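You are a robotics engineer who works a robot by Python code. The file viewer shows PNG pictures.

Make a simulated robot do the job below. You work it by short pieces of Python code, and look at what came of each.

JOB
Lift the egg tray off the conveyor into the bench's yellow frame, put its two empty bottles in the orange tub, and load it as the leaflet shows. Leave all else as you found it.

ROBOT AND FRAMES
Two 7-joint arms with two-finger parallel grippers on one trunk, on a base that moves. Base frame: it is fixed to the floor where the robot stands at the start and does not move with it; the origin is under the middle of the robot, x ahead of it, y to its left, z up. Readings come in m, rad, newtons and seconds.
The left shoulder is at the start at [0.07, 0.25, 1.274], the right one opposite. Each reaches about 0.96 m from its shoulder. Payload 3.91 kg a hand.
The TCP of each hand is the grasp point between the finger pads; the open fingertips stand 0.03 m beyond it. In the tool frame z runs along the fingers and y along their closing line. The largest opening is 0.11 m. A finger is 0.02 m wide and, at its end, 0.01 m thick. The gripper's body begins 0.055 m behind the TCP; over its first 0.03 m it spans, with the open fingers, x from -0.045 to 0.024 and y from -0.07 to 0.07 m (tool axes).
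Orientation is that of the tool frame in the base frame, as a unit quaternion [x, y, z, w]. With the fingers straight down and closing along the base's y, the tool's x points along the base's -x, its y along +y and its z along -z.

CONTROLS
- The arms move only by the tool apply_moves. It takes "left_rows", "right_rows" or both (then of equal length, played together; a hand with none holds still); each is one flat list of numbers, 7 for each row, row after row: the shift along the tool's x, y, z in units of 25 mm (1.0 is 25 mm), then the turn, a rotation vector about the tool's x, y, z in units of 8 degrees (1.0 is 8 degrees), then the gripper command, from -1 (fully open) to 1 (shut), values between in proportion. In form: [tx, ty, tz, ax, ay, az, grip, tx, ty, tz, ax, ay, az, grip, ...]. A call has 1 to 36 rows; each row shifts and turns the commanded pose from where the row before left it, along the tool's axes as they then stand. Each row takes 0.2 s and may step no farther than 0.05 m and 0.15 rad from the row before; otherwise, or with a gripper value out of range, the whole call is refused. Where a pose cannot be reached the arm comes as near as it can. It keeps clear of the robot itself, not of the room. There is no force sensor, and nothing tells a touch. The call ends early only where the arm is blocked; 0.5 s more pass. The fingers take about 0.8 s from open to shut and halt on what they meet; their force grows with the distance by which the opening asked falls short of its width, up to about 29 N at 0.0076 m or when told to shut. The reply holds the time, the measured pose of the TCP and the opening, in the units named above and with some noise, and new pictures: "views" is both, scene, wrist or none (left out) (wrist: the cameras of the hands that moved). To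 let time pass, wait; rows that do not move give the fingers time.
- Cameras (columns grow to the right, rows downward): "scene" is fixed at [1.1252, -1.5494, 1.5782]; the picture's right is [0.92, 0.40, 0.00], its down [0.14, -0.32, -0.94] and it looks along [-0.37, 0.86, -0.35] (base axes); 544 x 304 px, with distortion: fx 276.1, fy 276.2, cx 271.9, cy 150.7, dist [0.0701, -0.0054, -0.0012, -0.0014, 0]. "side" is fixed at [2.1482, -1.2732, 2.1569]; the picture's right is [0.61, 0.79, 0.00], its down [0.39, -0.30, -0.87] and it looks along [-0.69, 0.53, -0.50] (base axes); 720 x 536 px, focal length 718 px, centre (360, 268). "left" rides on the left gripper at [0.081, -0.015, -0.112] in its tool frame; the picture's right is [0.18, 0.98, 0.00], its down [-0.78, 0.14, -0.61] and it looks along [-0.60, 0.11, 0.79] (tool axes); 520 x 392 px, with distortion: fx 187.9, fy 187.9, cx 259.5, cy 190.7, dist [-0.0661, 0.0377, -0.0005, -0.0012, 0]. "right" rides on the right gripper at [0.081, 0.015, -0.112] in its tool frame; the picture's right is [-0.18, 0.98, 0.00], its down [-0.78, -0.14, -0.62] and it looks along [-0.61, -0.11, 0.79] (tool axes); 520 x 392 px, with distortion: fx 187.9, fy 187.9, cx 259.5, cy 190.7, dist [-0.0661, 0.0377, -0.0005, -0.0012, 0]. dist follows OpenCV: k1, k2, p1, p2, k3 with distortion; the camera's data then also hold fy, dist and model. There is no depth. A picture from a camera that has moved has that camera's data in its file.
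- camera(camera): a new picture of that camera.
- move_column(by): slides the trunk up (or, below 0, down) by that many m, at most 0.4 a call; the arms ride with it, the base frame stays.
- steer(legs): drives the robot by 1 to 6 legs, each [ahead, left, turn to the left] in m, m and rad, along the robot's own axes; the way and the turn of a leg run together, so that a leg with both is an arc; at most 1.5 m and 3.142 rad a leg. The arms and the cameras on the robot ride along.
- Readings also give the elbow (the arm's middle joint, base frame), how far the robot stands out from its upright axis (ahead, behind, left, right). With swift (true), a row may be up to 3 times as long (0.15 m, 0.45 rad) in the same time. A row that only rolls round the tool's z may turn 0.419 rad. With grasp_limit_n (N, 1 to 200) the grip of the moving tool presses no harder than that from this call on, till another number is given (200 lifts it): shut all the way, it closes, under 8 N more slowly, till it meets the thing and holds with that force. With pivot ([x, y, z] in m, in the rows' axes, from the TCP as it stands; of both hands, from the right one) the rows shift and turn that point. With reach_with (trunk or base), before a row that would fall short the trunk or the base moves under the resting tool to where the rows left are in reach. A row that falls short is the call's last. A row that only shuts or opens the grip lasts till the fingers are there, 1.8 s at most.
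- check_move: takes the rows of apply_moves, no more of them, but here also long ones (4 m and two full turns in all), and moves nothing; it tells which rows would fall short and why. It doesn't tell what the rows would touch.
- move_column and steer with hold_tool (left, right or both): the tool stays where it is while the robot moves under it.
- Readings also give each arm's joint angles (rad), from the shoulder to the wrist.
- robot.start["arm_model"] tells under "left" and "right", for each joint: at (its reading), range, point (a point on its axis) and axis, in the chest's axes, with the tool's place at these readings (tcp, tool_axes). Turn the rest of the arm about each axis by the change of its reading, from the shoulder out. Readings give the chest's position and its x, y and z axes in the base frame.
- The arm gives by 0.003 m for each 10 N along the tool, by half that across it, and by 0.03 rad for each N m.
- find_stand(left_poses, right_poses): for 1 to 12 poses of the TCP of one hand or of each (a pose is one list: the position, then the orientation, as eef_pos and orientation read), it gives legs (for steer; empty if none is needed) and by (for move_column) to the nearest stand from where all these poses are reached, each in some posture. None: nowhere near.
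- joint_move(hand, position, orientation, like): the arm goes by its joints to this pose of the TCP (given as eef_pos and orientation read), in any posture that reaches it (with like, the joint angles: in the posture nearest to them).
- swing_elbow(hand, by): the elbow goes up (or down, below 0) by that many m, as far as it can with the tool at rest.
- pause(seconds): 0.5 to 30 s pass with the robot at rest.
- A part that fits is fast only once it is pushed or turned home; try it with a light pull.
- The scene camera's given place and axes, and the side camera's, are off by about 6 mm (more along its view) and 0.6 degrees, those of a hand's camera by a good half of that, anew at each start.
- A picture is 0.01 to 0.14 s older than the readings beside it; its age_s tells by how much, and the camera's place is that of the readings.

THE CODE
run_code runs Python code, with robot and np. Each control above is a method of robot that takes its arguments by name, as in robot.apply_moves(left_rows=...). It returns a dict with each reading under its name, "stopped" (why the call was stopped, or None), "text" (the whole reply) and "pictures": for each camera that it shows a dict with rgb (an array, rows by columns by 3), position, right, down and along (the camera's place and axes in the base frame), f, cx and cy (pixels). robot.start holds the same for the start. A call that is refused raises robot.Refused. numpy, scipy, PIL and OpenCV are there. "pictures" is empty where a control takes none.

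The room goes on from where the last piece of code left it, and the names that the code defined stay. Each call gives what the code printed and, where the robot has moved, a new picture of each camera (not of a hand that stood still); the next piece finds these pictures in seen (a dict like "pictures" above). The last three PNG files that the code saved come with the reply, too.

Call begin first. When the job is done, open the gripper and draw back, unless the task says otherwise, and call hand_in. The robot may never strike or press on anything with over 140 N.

Request:
begin()

```text
The code runs in /workdir/runs/start0.
t: 0.0
left_eef_pos: [0.526, 0.1424, 1.0191]
left_orientation: [0.0, 1.0, 0.0, 0.001]
left_opening: 0.1099
left_joint angles: [1.187, 0.658, -1.267, 1.943, -1.834, 1.733, -1.925]
left_elbow: [0.375, 0.4775, 1.1563]
right_eef_pos: [0.4594, -0.1997, 0.992]
right_orientation: [0.0, 1.0, 0.0, 0.0]
right_opening: 0.11
right_joint angles: [0.848, 0.785, -0.986, 2.161, -1.976, 1.854, -1.974]
right_elbow: [0.2966, -0.5216, 1.0904]
trunk travel left (down, up): [-0.709, 0.231]
robot x, y, heading: [0.0016, 0.0007, 0.001]
stands out: [0.576, 0.29, 0.556, 0.604]
chest position: [0.0044, -0.0013, 1.2738]
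chest axes: [[1.0, 0.0, -0.0037], [0.0, 1.0, 0.0002], [0.0037, -0.0002, 1.0]]
at 0 s; pictures: scene, right, left, side
```

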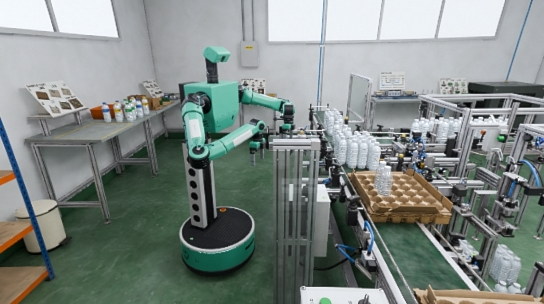

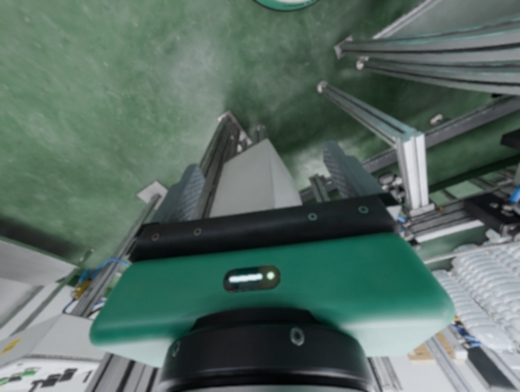

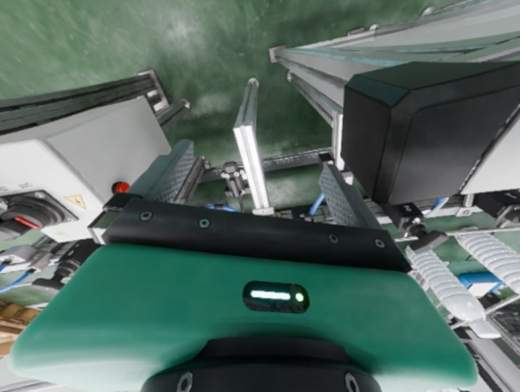

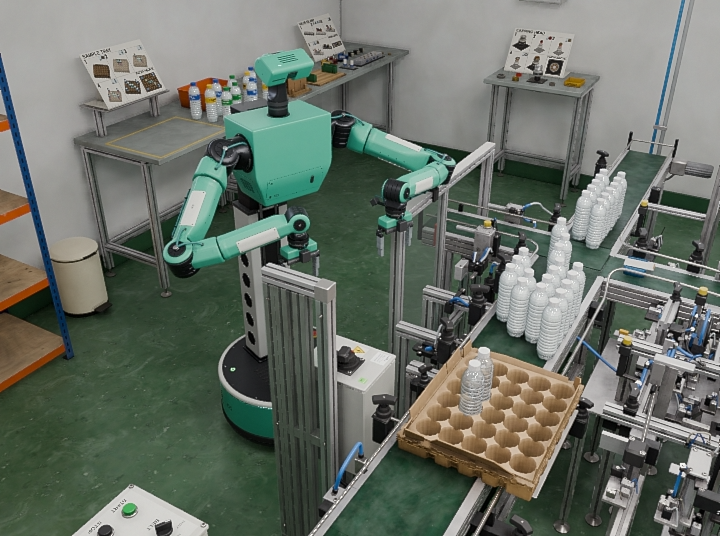

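```python
import cv2, json
from PIL import Image
print(robot.start.keys())
print({k:v for k,v in robot.start.items() if k not in ('pictures','text')})
P=robot.start['pictures']
for k,v in P.items(): print(k,{a:(b if a!='rgb' else b.shape) for a,b in v.items()})
def crop(p,box,s,name):
    x0,y0,x1,y1=box
    im=Image.fromarray(p['rgb'][y0:y1,x0:x1]).resize((int((x1-x0)*s),int((y1-y0)*s)),Image.BICUBIC)
    im.save(name)
crop(P['side'],(360,300,620,536),4,'a.png')
crop(P['side'],(50,0,420,200),3.5,'b.png')
crop(P['scene'],(250,80,544,304),4,'c.png')
```

```text
dict_keys(['stopped', 'text', 't', 'left_eef_pos', 'left_orientation', 'left_opening', 'left_joint angles', 'left_elbow', 'right_eef_pos', 'right_orientation', 'right_opening', 'right_joint angles', 'right_elbow', 'trunk travel left (down, up)', 'robot x, y, heading', 'stands out', 'chest position', 'chest axes', 'pictures', 'arm_model'])
{'stopped': None, 't': 0.0, 'left_eef_pos': [0.526, 0.1424, 1.0191], 'left_orientation': [0.0, 1.0, 0.0, 0.001], 'left_opening': 0.1099, 'left_joint angles': [1.187, 0.658, -1.267, 1.943, -1.834, 1.733, -1.925], 'left_elbow': [0.375, 0.4775, 1.1563], 'right_eef_pos': [0.4594, -0.1997, 0.992], 'right_orientation': [0.0, 1.0, 0.0, 0.0], 'right_opening': 0.11, 'right_joint angles': [0.848, 0.785, -0.986, 2.161, -1.976, 1.854, -1.974], 'right_elbow': [0.2966, -0.5216, 1.0904], 'trunk travel left (down, up)': [-0.709, 0.231], 'robot x, y, heading': [0.0016, 0.0007, 0.001], 'stands out': [0.576, 0.29, 0.556, 0.604], 'chest position': [0.0044, -0.0013, 1.2738], 'chest axes': [[1.0, 0.0, -0.0037], [0.0, 1.0, 0.0002], [0.0037, -0.0002, 1.0]], 'arm_model': {'left': {'at': [1.187, 0.65729, -1.26746, 1.94255, -1.83504, 1.73276, -1.92475], 'range': [[-1.15192, 2.96706], [-0.40143, 2.56563], [-2.56563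, 2.56563], [0.03491, 2.51327], [-2.86234, 2.86234], [-2.00713, 2.00713], [-3.00197, 3.00197]], 'point': [[0.0653, 0.1747, 0.0005], [0.0653, 0.2503, 0.0005], [0.1535, 0.3236, -0.0347], [0.3724, 0.4795, -0.1158], [0.4312, 0.3758, -0.1014], [0.5169, 0.1429, -0.0602], [0.5173, 0.1429, -0.1152]], 'axis': [[0.0, -1.0, 0.0002], [0.3711, 0.0002, 0.9286], [-0.7351, -0.6109, 0.2939], [-0.1846, -0.2367, -0.9539], [-0.3406, 0.9258, -0.1638], [0.9381, 0.3463, 0.0062], [-0.0067, 0.0002, 1.0]], 'slides': [False, False, False, False, False, False, False], 'tcp': [0.5182, 0.1428, -0.2502], 'tool_axes': [[-1.0, 0.0004, -0.0067], [0.0004, 1.0, -0.0002], [0.0067, -0.0002, -1.0]]}, 'right': {'at': [0.84823, 0.78557, -0.98681, 2.16054, -1.97536, 1.85302, -1.97362], 'range': [[-1.15192, 2.96706], [-0.40143, 2.56563], [-2.56563, 2.56563], [0.03491, 2.51327], [-2.86234, 2.86234], [-2.00713, 2.00713], [-3.00197, 3.00197]], 'point': [[0.0653, -0.1741, 0.0006], [0.0653, -0.2497, 0.0006], [0.1292, -0.3346, -0.0552], [0.2943, -0.5209, -0.185], [0.3565, -0.4214, -0.1592], [0.4508, -0.1991, -0.0886], [0.4511, -0.1991, -0.1436]], 'axis': [[0.0, -1.0, 0.0002], [-0.6585, -0.0002, -0.7526], [0.5321, -0.7073, -0.4654], [0.256, -0.3896, 0.8847], [0.3748, 0.8836, 0.2807], [-0.9199, 0.3921, -0.006], [0.0064, -0.0002, -1.0]], 'slides': [False, False, False, False, False, False, False], 'tcp': [0.452, -0.1992, -0.2786], 'tool_axes': [[-1.0, 0.0002, -0.0064], [0.0002, 1.0, -0.0002], [0.0064, -0.0002, -1.0]]}}}
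scene {'position': array([ 1.1252, -1.5494,  1.5782]), 'right': array([0.9185, 0.3953, 0.    ]), 'down': array([ 0.1366, -0.3173, -0.9384]), 'along': array([-0.371 ,  0.862 , -0.3455]), 'f': 276.1, 'cx': 271.9, 'cy': 150.7, 'fy': 276.2, 'dist': array([ 0.0701, -0.0054, -0.0012, -0.0014,  0.    ]), 'model': 'radial', 'age_s': 0.101, 'rgb': (304, 544, 3)}
right {'position': array([ 0.3777, -0.1836,  1.1029]), 'right': array([0.1785, 0.984 , 0.0012]), 'down': array([ 0.7759, -0.1415,  0.6147]), 'along': array([ 0.605 , -0.1088, -0.7888]), 'f': 187.9, 'cx': 259.5, 'cy': 190.7, 'fy': 187.9, 'dist': array([-0.0661,  0.0377, -0.0005, -0.0012,  0.    ]), 'model': 'radial', 'age_s': 0.086, 'rgb': (392, 520, 3)}
left {'position': array([0.4469, 0.1274, 1.1318]), 'right': array([-0.179 ,  0.9839,  0.0014]), 'down': array([0.7759, 0.1404, 0.615 ]), 'along': array([ 0.6048,  0.1111, -0.7885]), 'f': 187.9, 'cx': 259.5, 'cy': 190.7, 'fy': 187.9, 'dist': array([-0.0661,  0.0377, -0.0005, -0.0012,  0.    ]), 'model': 'radial', 'age_s': 0.1, 'rgb': (392, 520, 3)}
side {'position': array([ 2.1482, -1.2732,  2.1569]), 'right': array([0.6105, 0.792 , 0.    ]), 'down': array([ 0.3934, -0.3032, -0.8679]), 'along': array([-0.6874,  0.5299, -0.4967]), 'f': 717.9, 'cx': 360.0, 'cy': 268.0, 'age_s': 0.1, 'rgb': (536, 720, 3)}
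at 0 s; pictures: a.png, b.png, c.png
```

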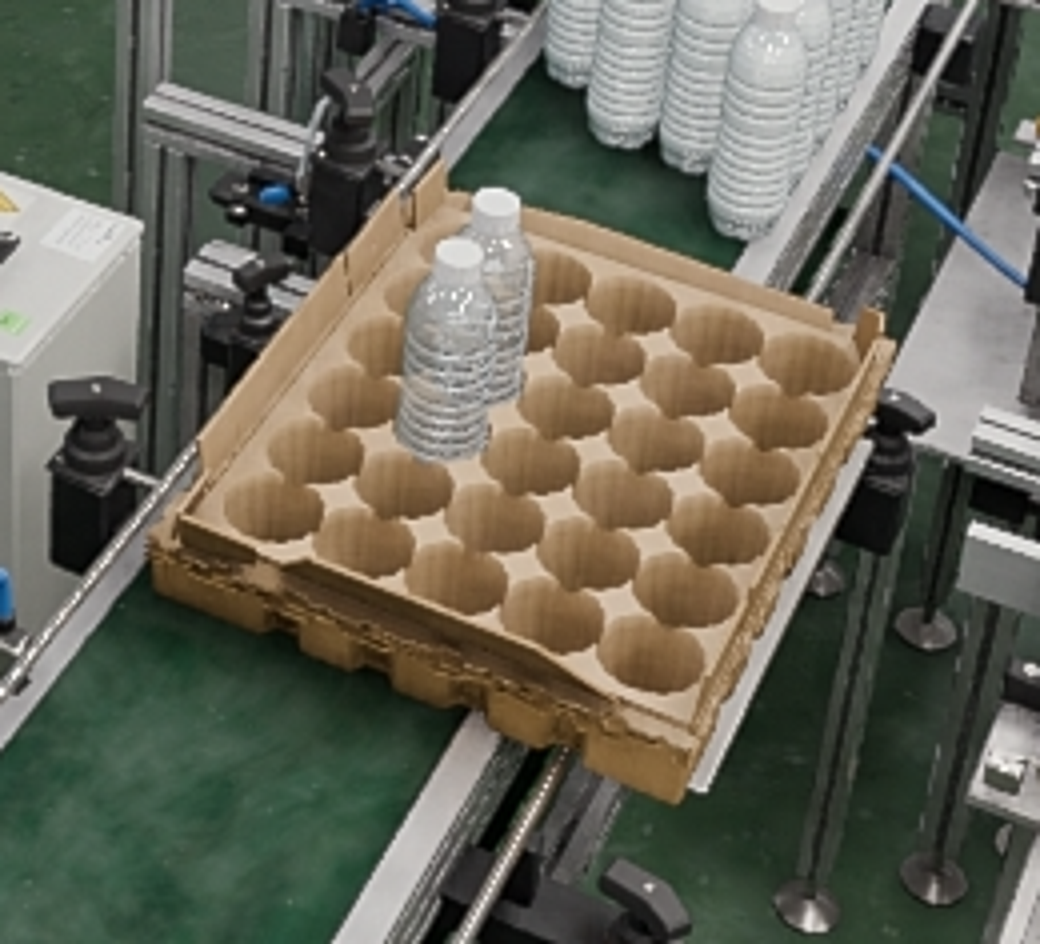

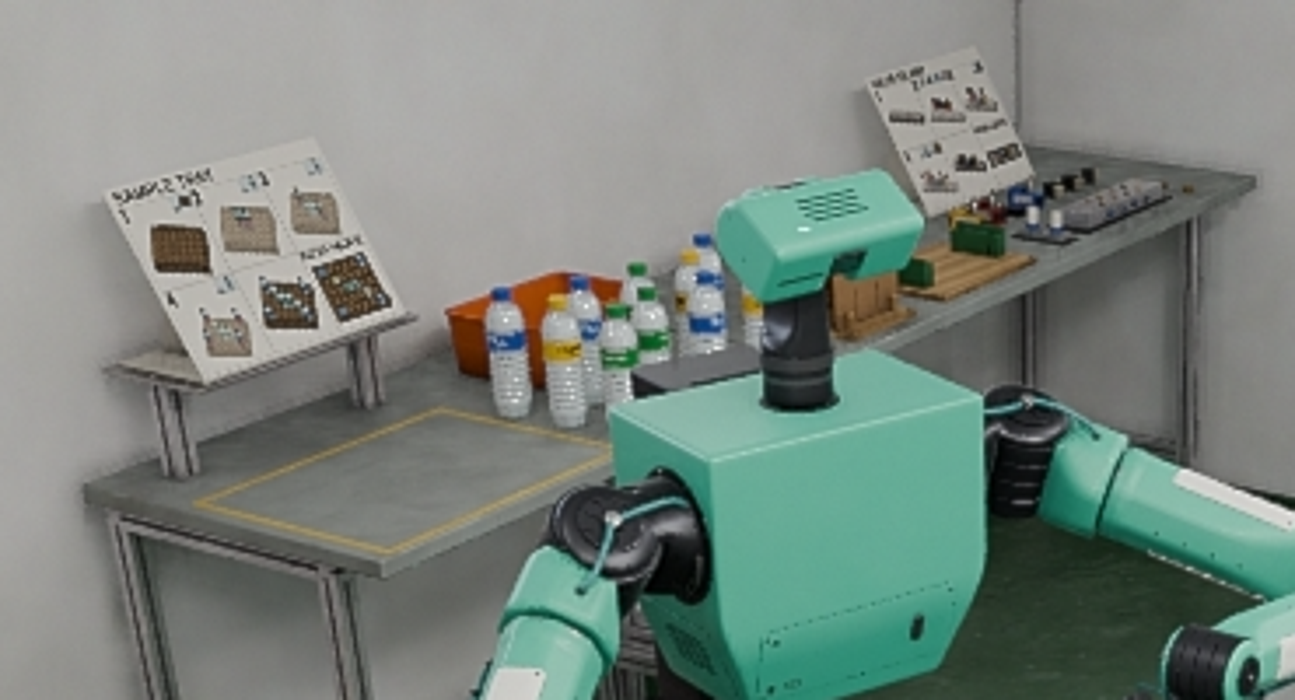

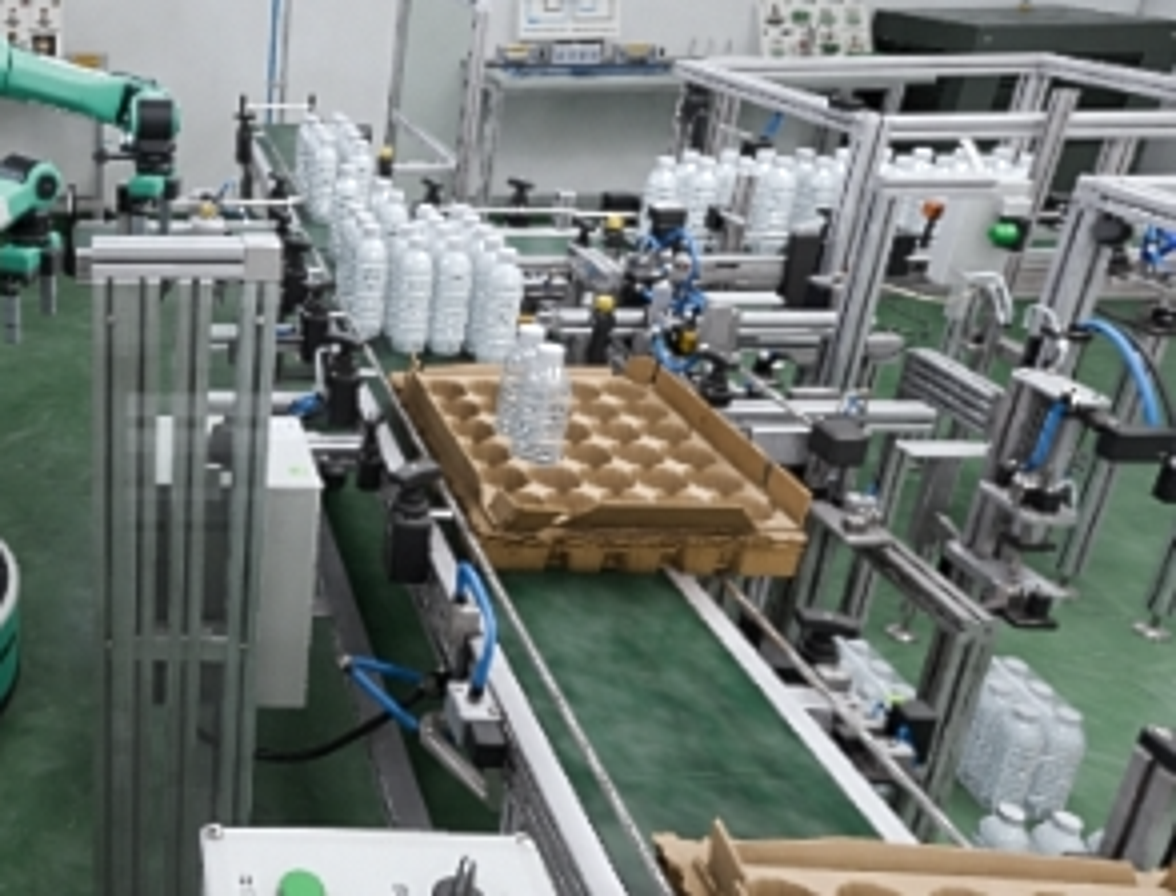

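```python
from scipy.spatial.transform import Rotation as Rot
def ray(p,u,v):
    K=np.array([[p['f'],0,p['cx']],[0,p.get('fy',p['f']),p['cy']],[0,0,1.]])
    d=p.get('dist',np.zeros(5))
    xy=cv2.undistortPointsIter(np.array([[[u,v]]],float),K,np.array(d,float),None,None,(cv2.TERM_CRITERIA_COUNT|cv2.TERM_CRITERIA_EPS,100,1e-9))[0,0]
    r=xy[0]*np.array(p['right'])+xy[1]*np.array(p['down'])+np.array(p['along'])
    return np.array(p['position'],float),r/np.linalg.norm(r)
def proj(p,X):
    X=np.atleast_2d(np.array(X,float))-np.array(p['position'])
    R=np.array([p['right'],p['down'],p['along']])
    K=np.array([[p['f'],0,p['cx']],[0,p.get('fy',p['f']),p['cy']],[0,0,1.]])
    c=X@R.T
    uv,_=cv2.projectPoints(c,np.zeros(3),np.zeros(3),K,np.array(p.get('dist',np.zeros(5)),float))
    return uv[:,0]
def tri(*obs):
    A=np.zeros((3,3));b=np.zeros(3);rs=[]
    for p,u,v in obs:
        o,r=ray(p,u,v);M=np.eye(3)-np.outer(r,r);A+=M;b+=M@o;rs.append((o,M))
    X=np.linalg.solve(A,b)
    return X.round(4),[round(float(np.linalg.norm(M@(X-o))),4) for o,M in rs]
def onz(p,u,v,z):
    o,r=ray(p,u,v);return (o+r*(z-o[2])/r[2]).round(4)
np.set_printoptions(suppress=True,precision=4,linewidth=160)
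S=P['side'];C=P['scene']
def sa(x,y): return (S,360+x/4-.4,300+y/4-.4)
def sc(x,y): return (C,250+x/4-.4,80+y/4-.4)
print('cap1',tri(sa(458,250),sc(551,348)))
print('cap2',tri(sa(496,198),sc(531,328)))
print('corner near right bottom',tri(sa(678,803),sc(795,575)))
print('corner near right top',tri(sa(693,755),sc(805,538)))
print('corner near left top',tri(sa(150,540),sc(478,535)))
print('far left',tri(sa(443,160),sc(415,355)))
print('far right',tri(sa(885,335),sc(655,362)))
print('post top',tri((S,331,284),sc(278,238)))
print('post top L',tri((S,264,266),sc(92,240)))
print('bench corner',tri((S,160,162),(C,91,141)))
print('bench corner',tri((S,74,139),(C,23,140)))
crop(C,(0,60,200,200),6,'a.png')
crop(S,(240,220,480,536),3,'b.png')
```

```text
cap1 (array([ 1.1474, -0.1279,  1.0182]), [0.0034, 0.0034])
cap2 (array([ 1.1213, -0.0656,  1.0171]), [0.0031, 0.0031])
corner near right bottom (array([ 1.4315, -0.208 ,  0.8145]), [0.0021, 0.0021])
corner near right top (array([ 1.4345, -0.2062,  0.8603]), [0.0007, 0.0007])
corner near left top (array([ 1.0983, -0.3425,  0.8565]), [0.0015, 0.0015])
far left (array([0.9673, 0.0524, 0.9061]), [0.0061, 0.0061])
far right (array([1.2915, 0.1501, 0.9072]), [0.0005, 0.0005])
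post top (array([ 0.8465, -0.3633,  1.1967]), [0.0042, 0.0042])
post top L (array([ 0.6532, -0.4479,  1.1938]), [0.003, 0.003])
bench corner (array([-1.4081,  0.097 ,  0.7376]), [0.0118, 0.0118])
bench corner (array([-1.8005, -0.2087,  0.8034]), [0.0098, 0.0098])
at 0 s; pictures: a.png, b.png
```

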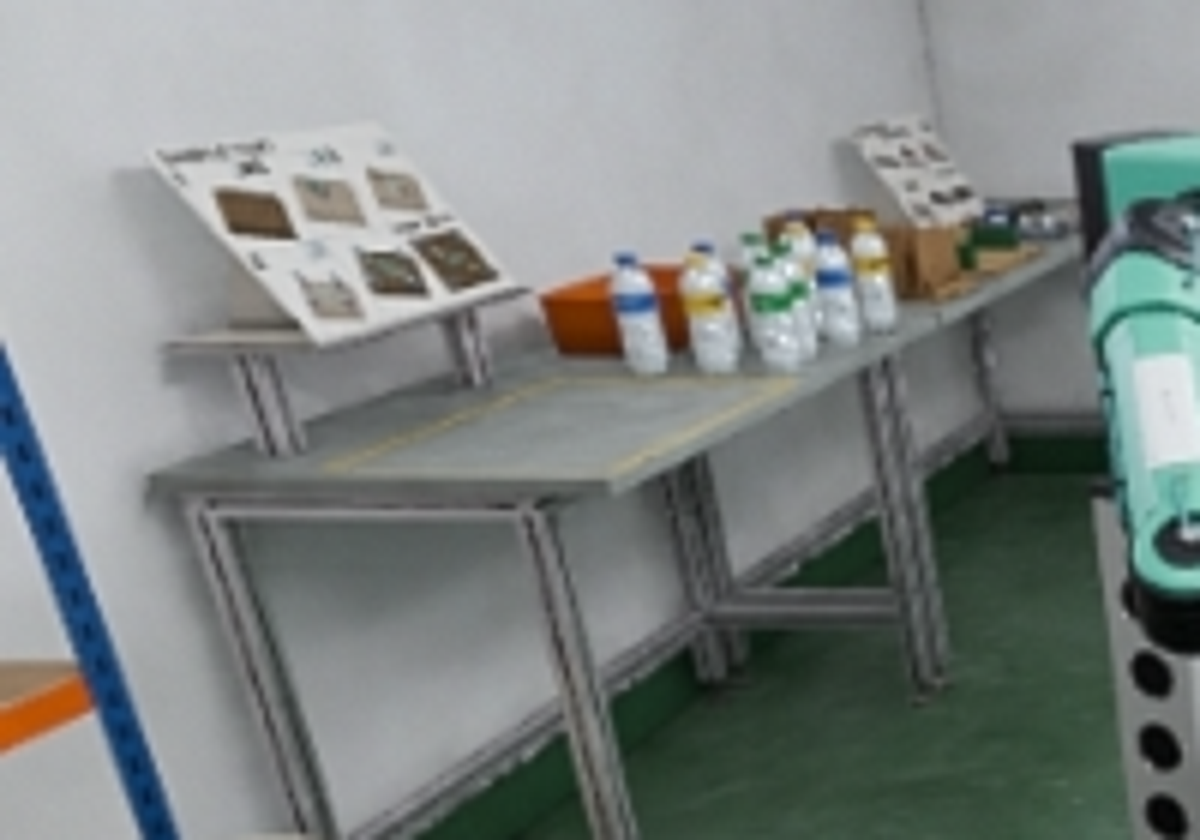

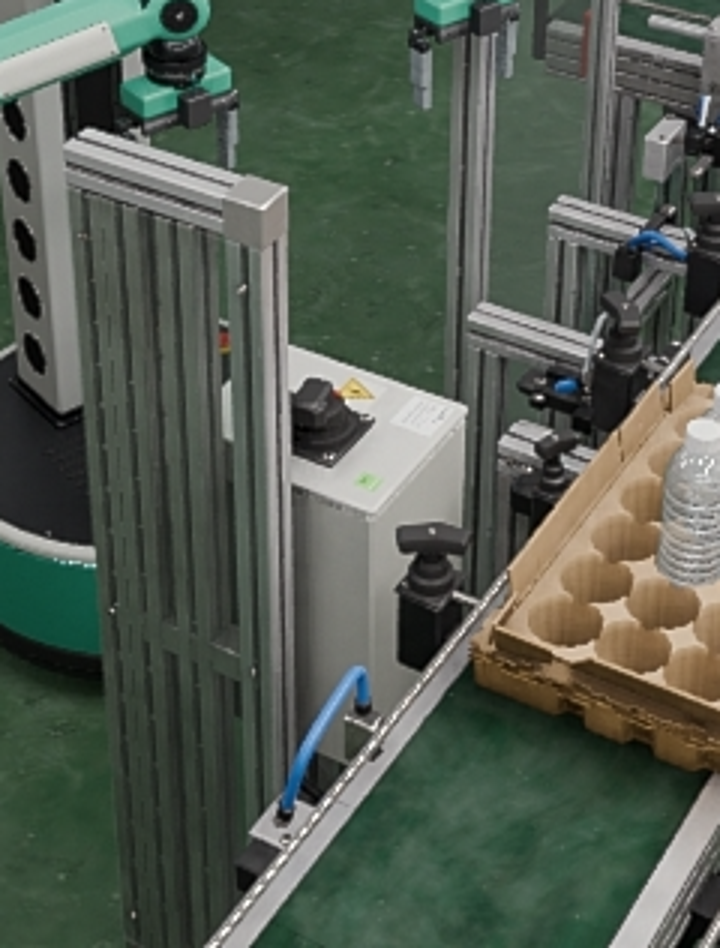

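```python
def sb(x,y): return (S,50+x/3.5-.4,y/3.5-.4)
def ca(x,y): return (C,x/6-.4,60+y/6-.4)
print('bench front corner',tri(sb(385,562),ca(610,483)))
print('bench back corner',tri(sb(84,485),ca(148,478)))
print('frame a',tri(sb(195,502),ca(325,470)))
print('frame b',tri(sb(388,553),ca(610,473)))
print('frame c',tri(sb(438,409),ca(556,379)))
print('leaf tl',tri(sb(105,190),ca(148,152)))
print('leaf tr',tri(sb(313,138),ca(378,122)))
print('leaf bl',tri(sb(205,383),ca(320,345)))
print('leaf br',tri(sb(408,312),ca(515,285)))
print('blue1',tri(sb(501,290),ca(625,254)))
print('tub',tri(sb(444,310),ca(540,297)))
def s3(x,y): return (S,240+x/3-.33,220+y/3-.33)
print('box corner',tri(s3(372,517),sc(318,487)))
print('box corner2',tri(s3(466,408),sc(300,420)))
print('knob',tri(sa(96,388),sc(415,470)))
print('knob2',tri(sa(345,85),sc(345,335)))
print('post2 top near', onz(S,425,180,1.197), onz(S,490,146,1.197))
print('base', onz(S,224,400,0.1))
crop(S,(340,120,620,400),4,'a.png')
crop(C,(220,90,380,260),6,'b.png')

state={}
def upd(r):
    state.update({k:v for k,v in r.items() if k!='pictures'}); return r
upd(robot.start)
def pose(h): return np.array(state[h+'_eef_pos']),Rot.from_quat(state[h+'_orientation'])
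grip={'left':-1.,'right':-1.}
def mkrows(p0,R0,p1,R1,n,g):
    rows=[];p=p0.copy();R=R0;dv=(R0.inv()*R1).as_rotvec()
    for i in range(1,n+1):
        s=i/n
        pn=p0+(p1-p0)*s;Rn=R0*Rot.from_rotvec(dv*s)
        rows+=list(R.inv().apply(pn-p)/0.025)+list((R.inv()*Rn).as_rotvec()/np.radians(8))+[g]
        p,R=pn,Rn
    return [float(x) for x in rows]
def plan(step=0.035,ang=0.12,**T):
    n=1;tt={}
    for h,(p1,R1) in T.items():
        p0,R0=pose(h)
        p1=p0 if p1 is None else np.array(p1,float);R1=R0 if R1 is None else R1
        tt[h]=(p0,R0,p1,R1)
        n=max(n,int(np.ceil(np.linalg.norm(p1-p0)/step)),int(np.ceil((R0.inv()*R1).magnitude()/ang)))
    return {h+'_rows':mkrows(*tt[h],n,grip[h]) for h in tt},n,tt
def show(hs=('left','right')):
    for h in hs: print(h,state[h+'_eef_pos'],state[h+'_orientation'],'open',state[h+'_opening'],'elb',state[h+'_elbow'],'q',state[h+'_joint angles'])
    print('base',state['robot x, y, heading'],'chest',state['chest position'],'out',state['stands out'],'t',state['t'])
def go(step=0.035,ang=0.12,kw={},**T):
    rows,n,tt=plan(step,ang,**T)
    for i in range(0,n,36):
        r=upd(robot.apply_moves(**{k:v[i*7:(i+36)*7] for k,v in rows.items()},**kw))
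        if r['stopped']: print('STOPPED',r['stopped']);break
    for h in tt:
        p,R=pose(h);print(h,'err',(p-tt[h][2]).round(4),round(np.degrees((R.inv()*tt[h][3]).magnitude()),2))
    return r
def chk(**T):
    rows,n,tt=plan(0.1,0.3,**T);r=robot.check_move(**rows);print(r['text']);return r
def Rzx(z,x):
    z=np.array(z,float);z/=np.linalg.norm(z);x=np.array(x,float);x=x-z*(x@z);x/=np.linalg.norm(x)
    return Rot.from_matrix(np.array([x,np.cross(z,x),z]).T)
def cam(n):
    r=robot.camera(camera=n);return r['pictures'][n]
```

```text
bench front corner (array([-1.1555,  0.0074,  0.8257]), [0.0106, 0.0106])
bench back corner (array([-1.754 , -0.2215,  0.8218]), [0.0121, 0.0121])
frame a (array([-1.5422, -0.1235,  0.8333]), [0.0118, 0.0118])
frame b (array([-1.163 ,  0.0163,  0.8362]), [0.0095, 0.0095])
frame c (array([-1.7595,  0.3709,  0.8277]), [0.009, 0.009])
leaf tl (array([-1.7383, -0.109 ,  1.2617]), [0.0101, 0.0101])
leaf tr (array([-1.8766,  0.2717,  1.2636]), [0.0098, 0.0098])
leaf bl (array([-1.5769, -0.0656,  0.9992]), [0.0106, 0.0106])
leaf br (array([-1.7586,  0.3413,  0.9975]), [0.0087, 0.0087])
blue1 (array([-1.6302,  0.45  ,  1.0435]), [0.0084, 0.0084])
tub (array([-1.8866,  0.4606,  0.9476]), [0.0132, 0.0132])
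box corner (array([ 0.9042, -0.3011,  0.8505]), [0.001, 0.001])
box corner2 (array([ 0.8398, -0.1316,  0.8565]), [0.0051, 0.0051])
knob (array([ 1.0185, -0.3235,  0.9167]), [0.0043, 0.0043])
knob2 (array([0.8631, 0.0502, 0.9205]), [0.0044, 0.0044])
post2 top near [0.475  0.2977 1.197 ] [0.3788 0.7192 1.197 ]
base [-0.142  -0.2574  0.1   ]
at 0 s; pictures: a.png, b.png
```

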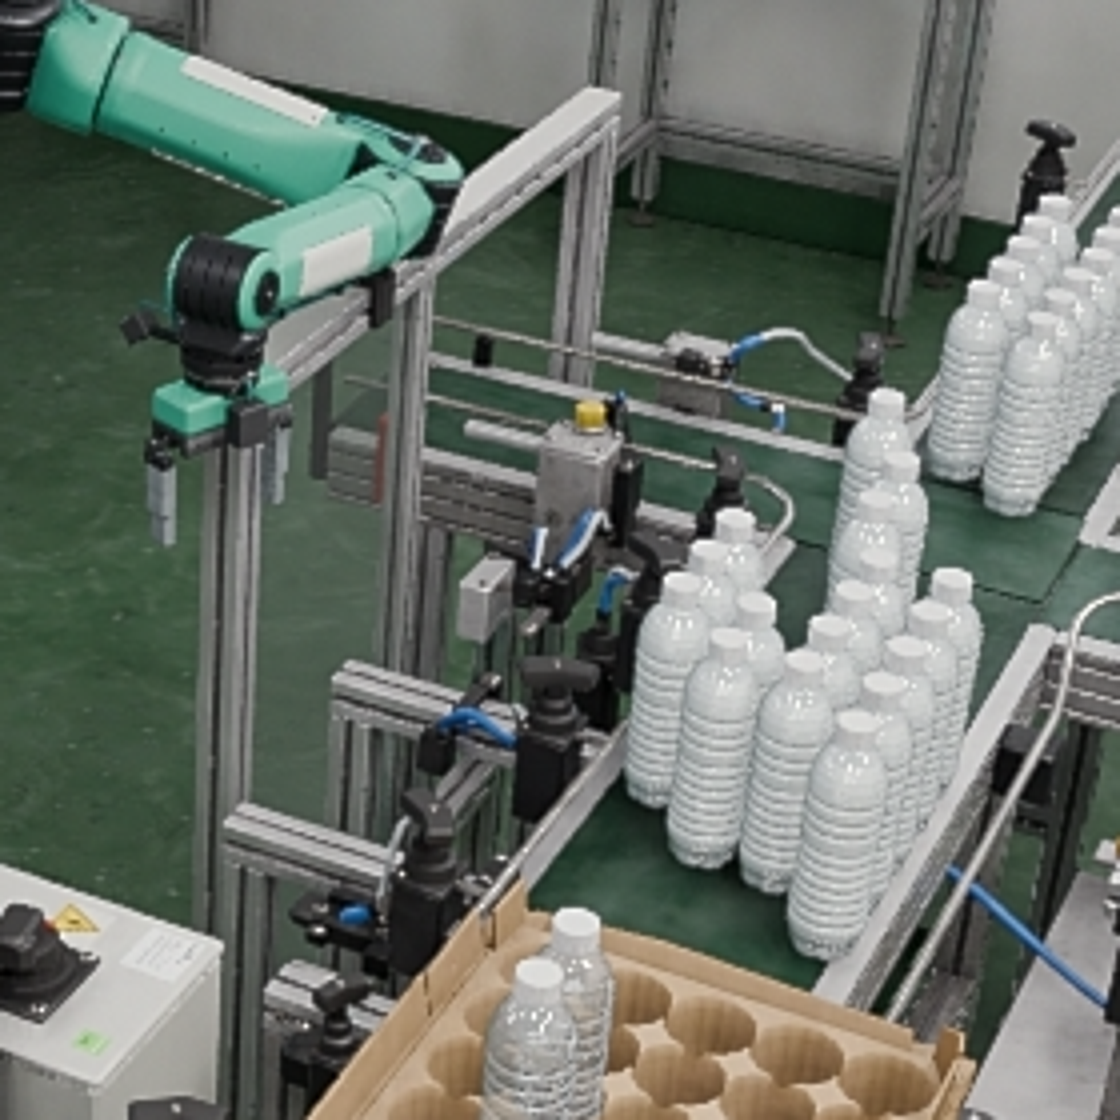

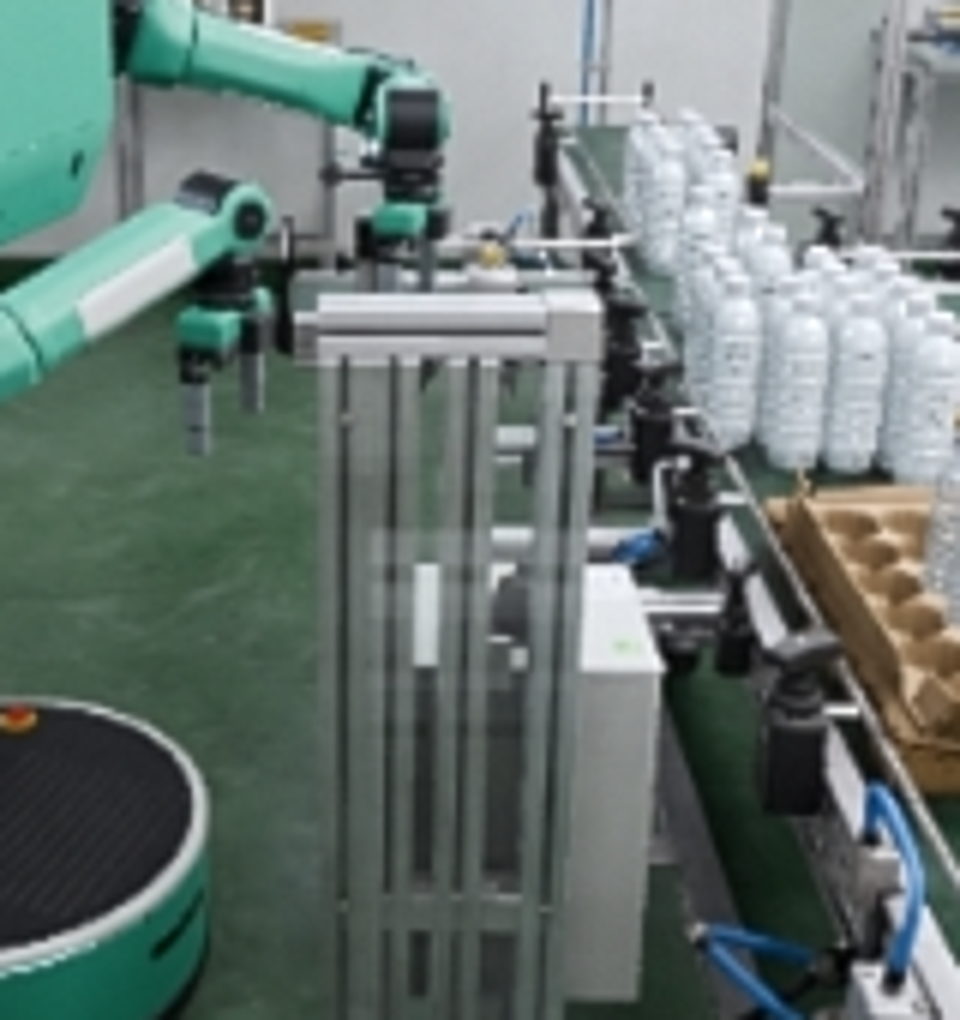

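```python
upd(robot.move_column(by=0.22));show()
Rv=Rzx([0.45,0,-1],[-1,0,0])
chk(left=([0.62,0.12,1.36],Rv),right=([0.55,-0.15,1.36],Rv))
```

```text
left [0.5274, 0.1428, 1.2381] [0.0, 1.0, 0.0, 0.0] open 0.1099 elb [0.3778, 0.4799, 1.3732] q [1.189, 0.658, -1.265, 1.944, -1.831, 1.737, -1.925]
right [0.4599, -0.1996, 1.2112] [0.0, 1.0, 0.0, 0.0] open 0.11 elb [0.2962, -0.5221, 1.3079] q [0.85, 0.785, -0.984, 2.162, -1.97, 1.857, -1.972]
base [0.0016, 0.0007, 0.001] chest [0.006, -0.0003, 1.4926] out [0.577, 0.29, 0.557, 0.604] t 3.2
every row is in reach
at 3 s; pictures: scene, right, left, side
```

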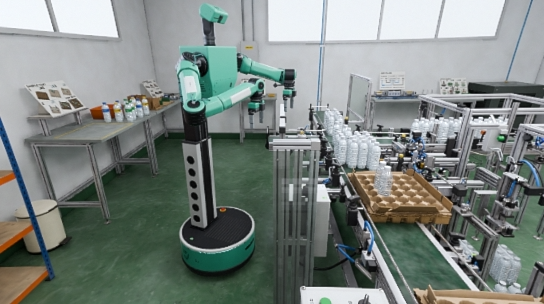

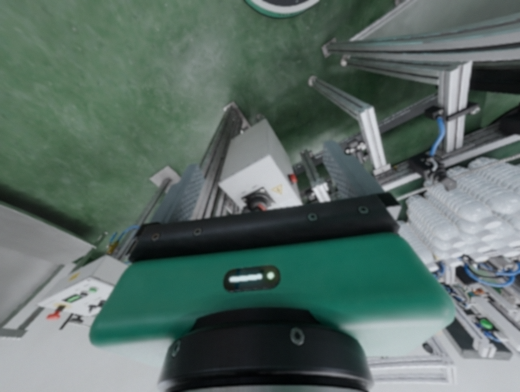

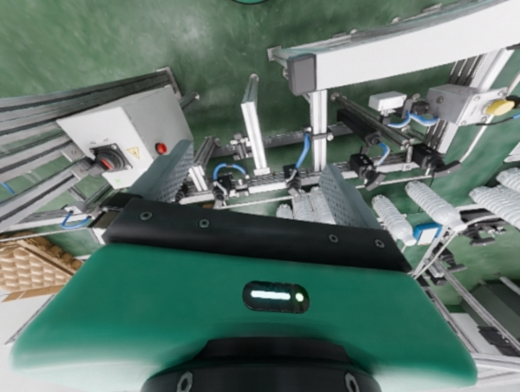

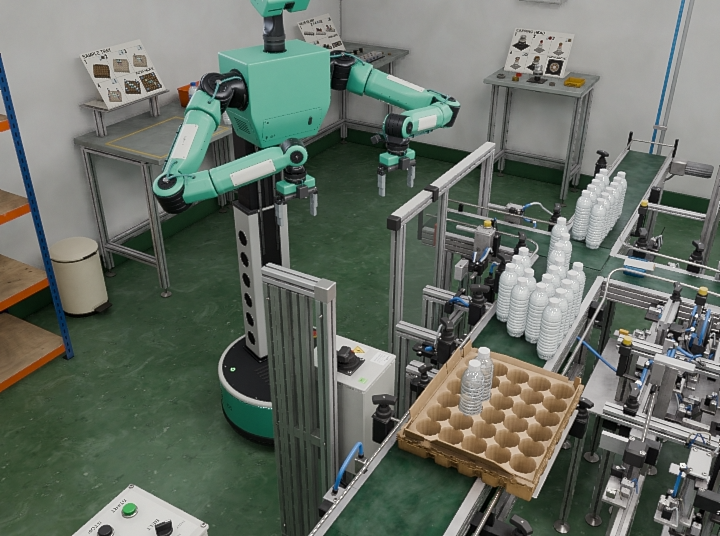

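```python
Rv=Rzx([0.7,-0.1,-1],[-1,0,0])
Rv2=Rzx([0.7,0.0,-1],[-1,0,0])
go(left=([0.80,0.08,1.32],Rv),right=([0.78,-0.17,1.34],Rv2));show()
L1=cam('left');R1=cam('right')
crop(L1,(0,0,520,260),2.5,'a.png');crop(R1,(0,0,520,260),2.5,'b.png')
```

```text
left err [-0.0023  0.      0.0043] 0.35
right err [-0.0014  0.0018 -0.0001] 0.25
left [0.7977, 0.08, 1.3243] [-0.013, 0.954, -0.048, 0.297] open 0.1099 elb [0.4428, 0.3734, 1.4216] q [1.37, 0.363, -1.267, 1.328, -2.243, 1.3, -2.176]
right [0.7786, -0.1682, 1.3399] [0.001, 0.954, -0.001, 0.299] open 0.11 elb [0.416, -0.4278, 1.4042] q [1.295, 0.508, -1.121, 1.47, -2.309, 1.438, -2.307]
base [0.0016, 0.0007, 0.001] chest [0.0086, -0.0012, 1.4917] out [0.823, 0.29, 0.457, 0.515] t 6.4
at 6 s; pictures: scene, right, left, side, a.png, b.png
```

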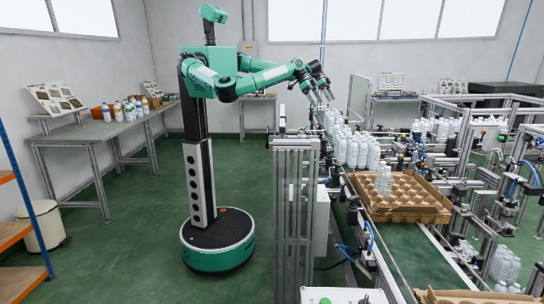

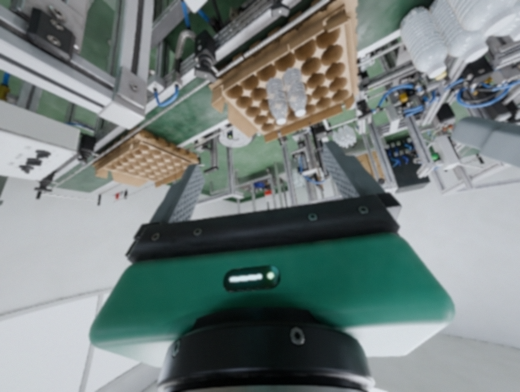

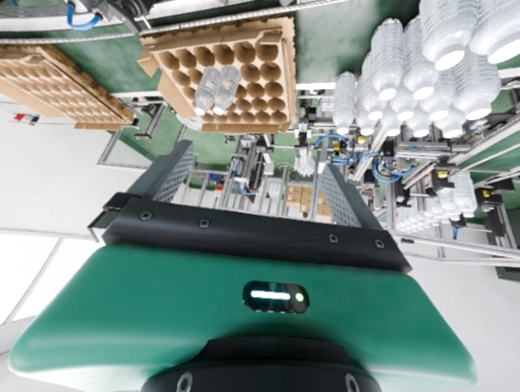

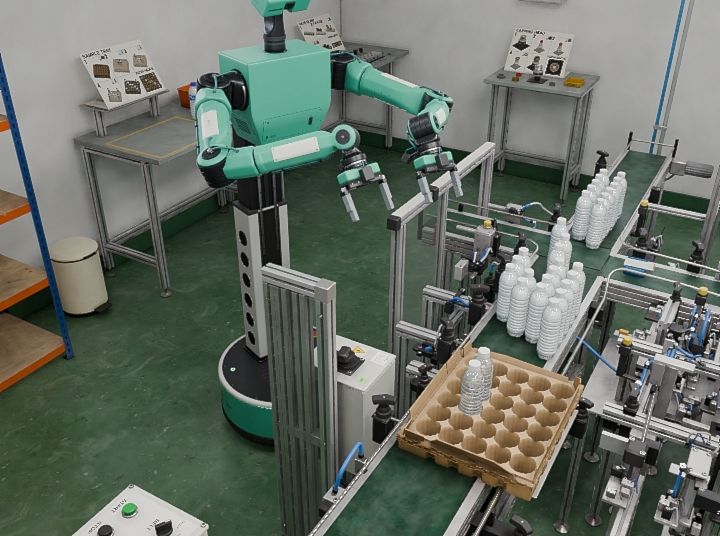

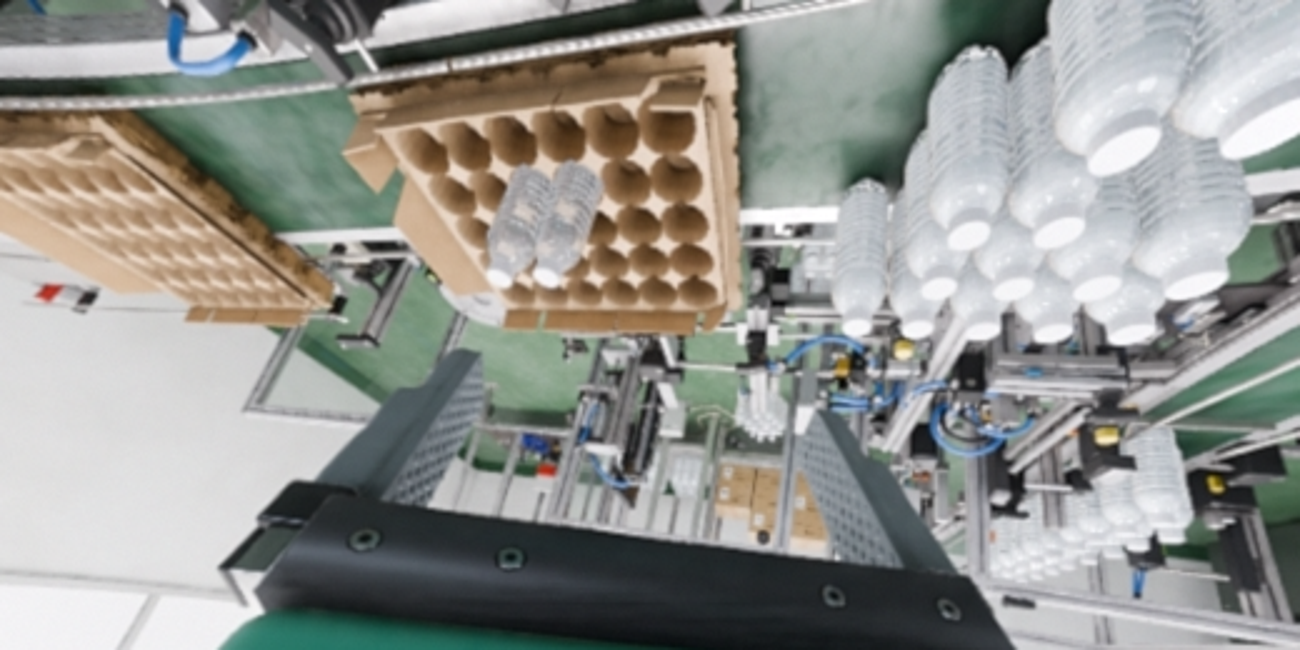

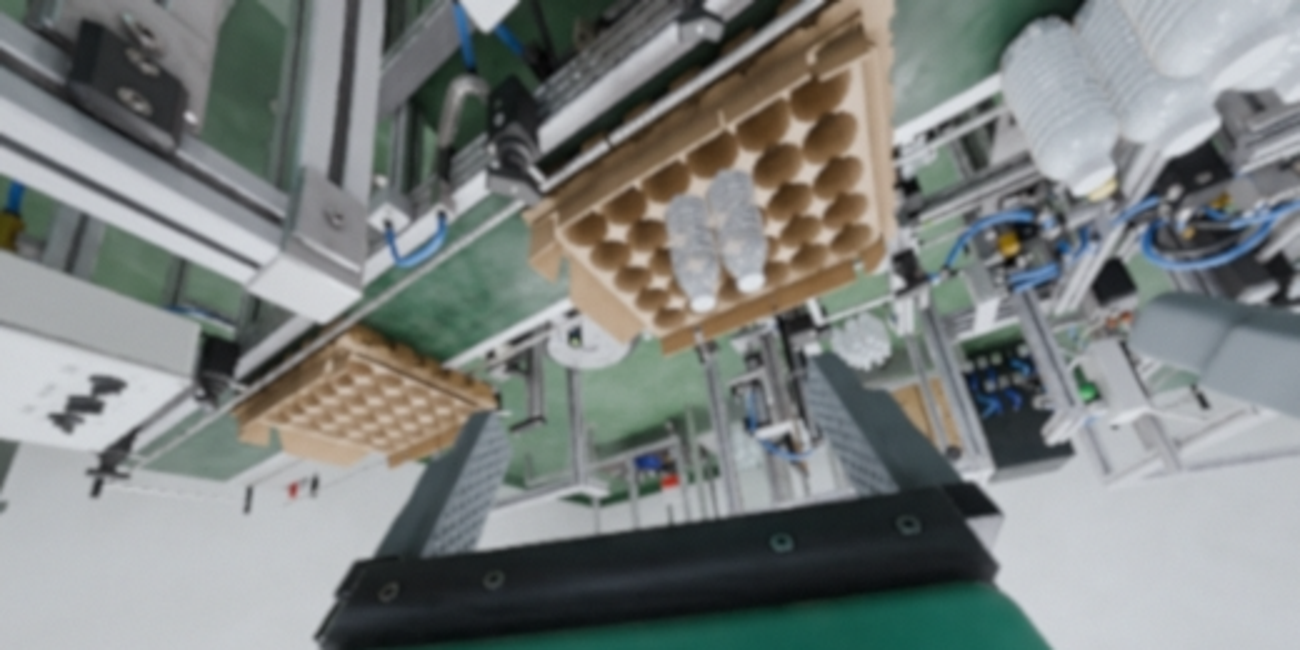

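```python
Rd=Rzx([0.0,0,-1],[-1,0,0])
Rv=Rzx([-0.1,0,-1],[-1,0,0])
go(left=([0.66,0.05,1.33],Rv),right=([0.46,-0.25,1.30],Rd));show()
L2=cam('left')
crop(L2,(0,0,520,260),2.5,'a.png')
go(left=([0.56,0.05,1.33],Rzx([-0.35,0,-1],[-1,0,0])));show()
L3=cam('left')
crop(L3,(0,0,520,260),2.5,'b.png')
```

```text
left err [-0.0007  0.     -0.004 ] 0.33
right err [-0.0004 -0.0004 -0.002 ] 0.34
left [0.6593, 0.05, 1.326] [-0.001, 0.999, 0.002, -0.048] open 0.1099 elb [0.4554, 0.3427, 1.4557] q [1.457, 0.288, -1.323, 1.316, -1.655, 1.801, -2.126]
right [0.4596, -0.2504, 1.298] [0.0, 1.0, 0.0, 0.003] open 0.11 elb [0.2885, -0.5741, 1.413] q [1.173, 0.986, -1.117, 2.21, -1.688, 1.789, -1.983]
base [0.0016, 0.0007, 0.001] chest [0.0063, -0.0016, 1.4961] out [0.734, 0.29, 0.425, 0.653] t 9.6
left err [-0.0001 -0.0016  0.0002] 0.26
left [0.5599, 0.0484, 1.3302] [0.001, 0.986, -0.002, -0.168] open 0.1099 elb [0.4483, 0.3792, 1.4848] q [1.527, 0.379, -1.473, 1.536, -1.302, 1.777, -1.946]
right [0.4602, -0.2524, 1.2992] [0.0, 1.0, 0.0, 0.002] open 0.11 elb [0.289, -0.5696, 1.4154] q [1.178, 0.99, -1.131, 2.208, -1.689, 1.778, -1.984]
base [0.0015, 0.0007, 0.001] chest [0.0064, -0.0008, 1.4994] out [0.683, 0.29, 0.451, 0.653] t 10.8
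at 11 s; pictures: scene, right, left, side, a.png, b.png
```

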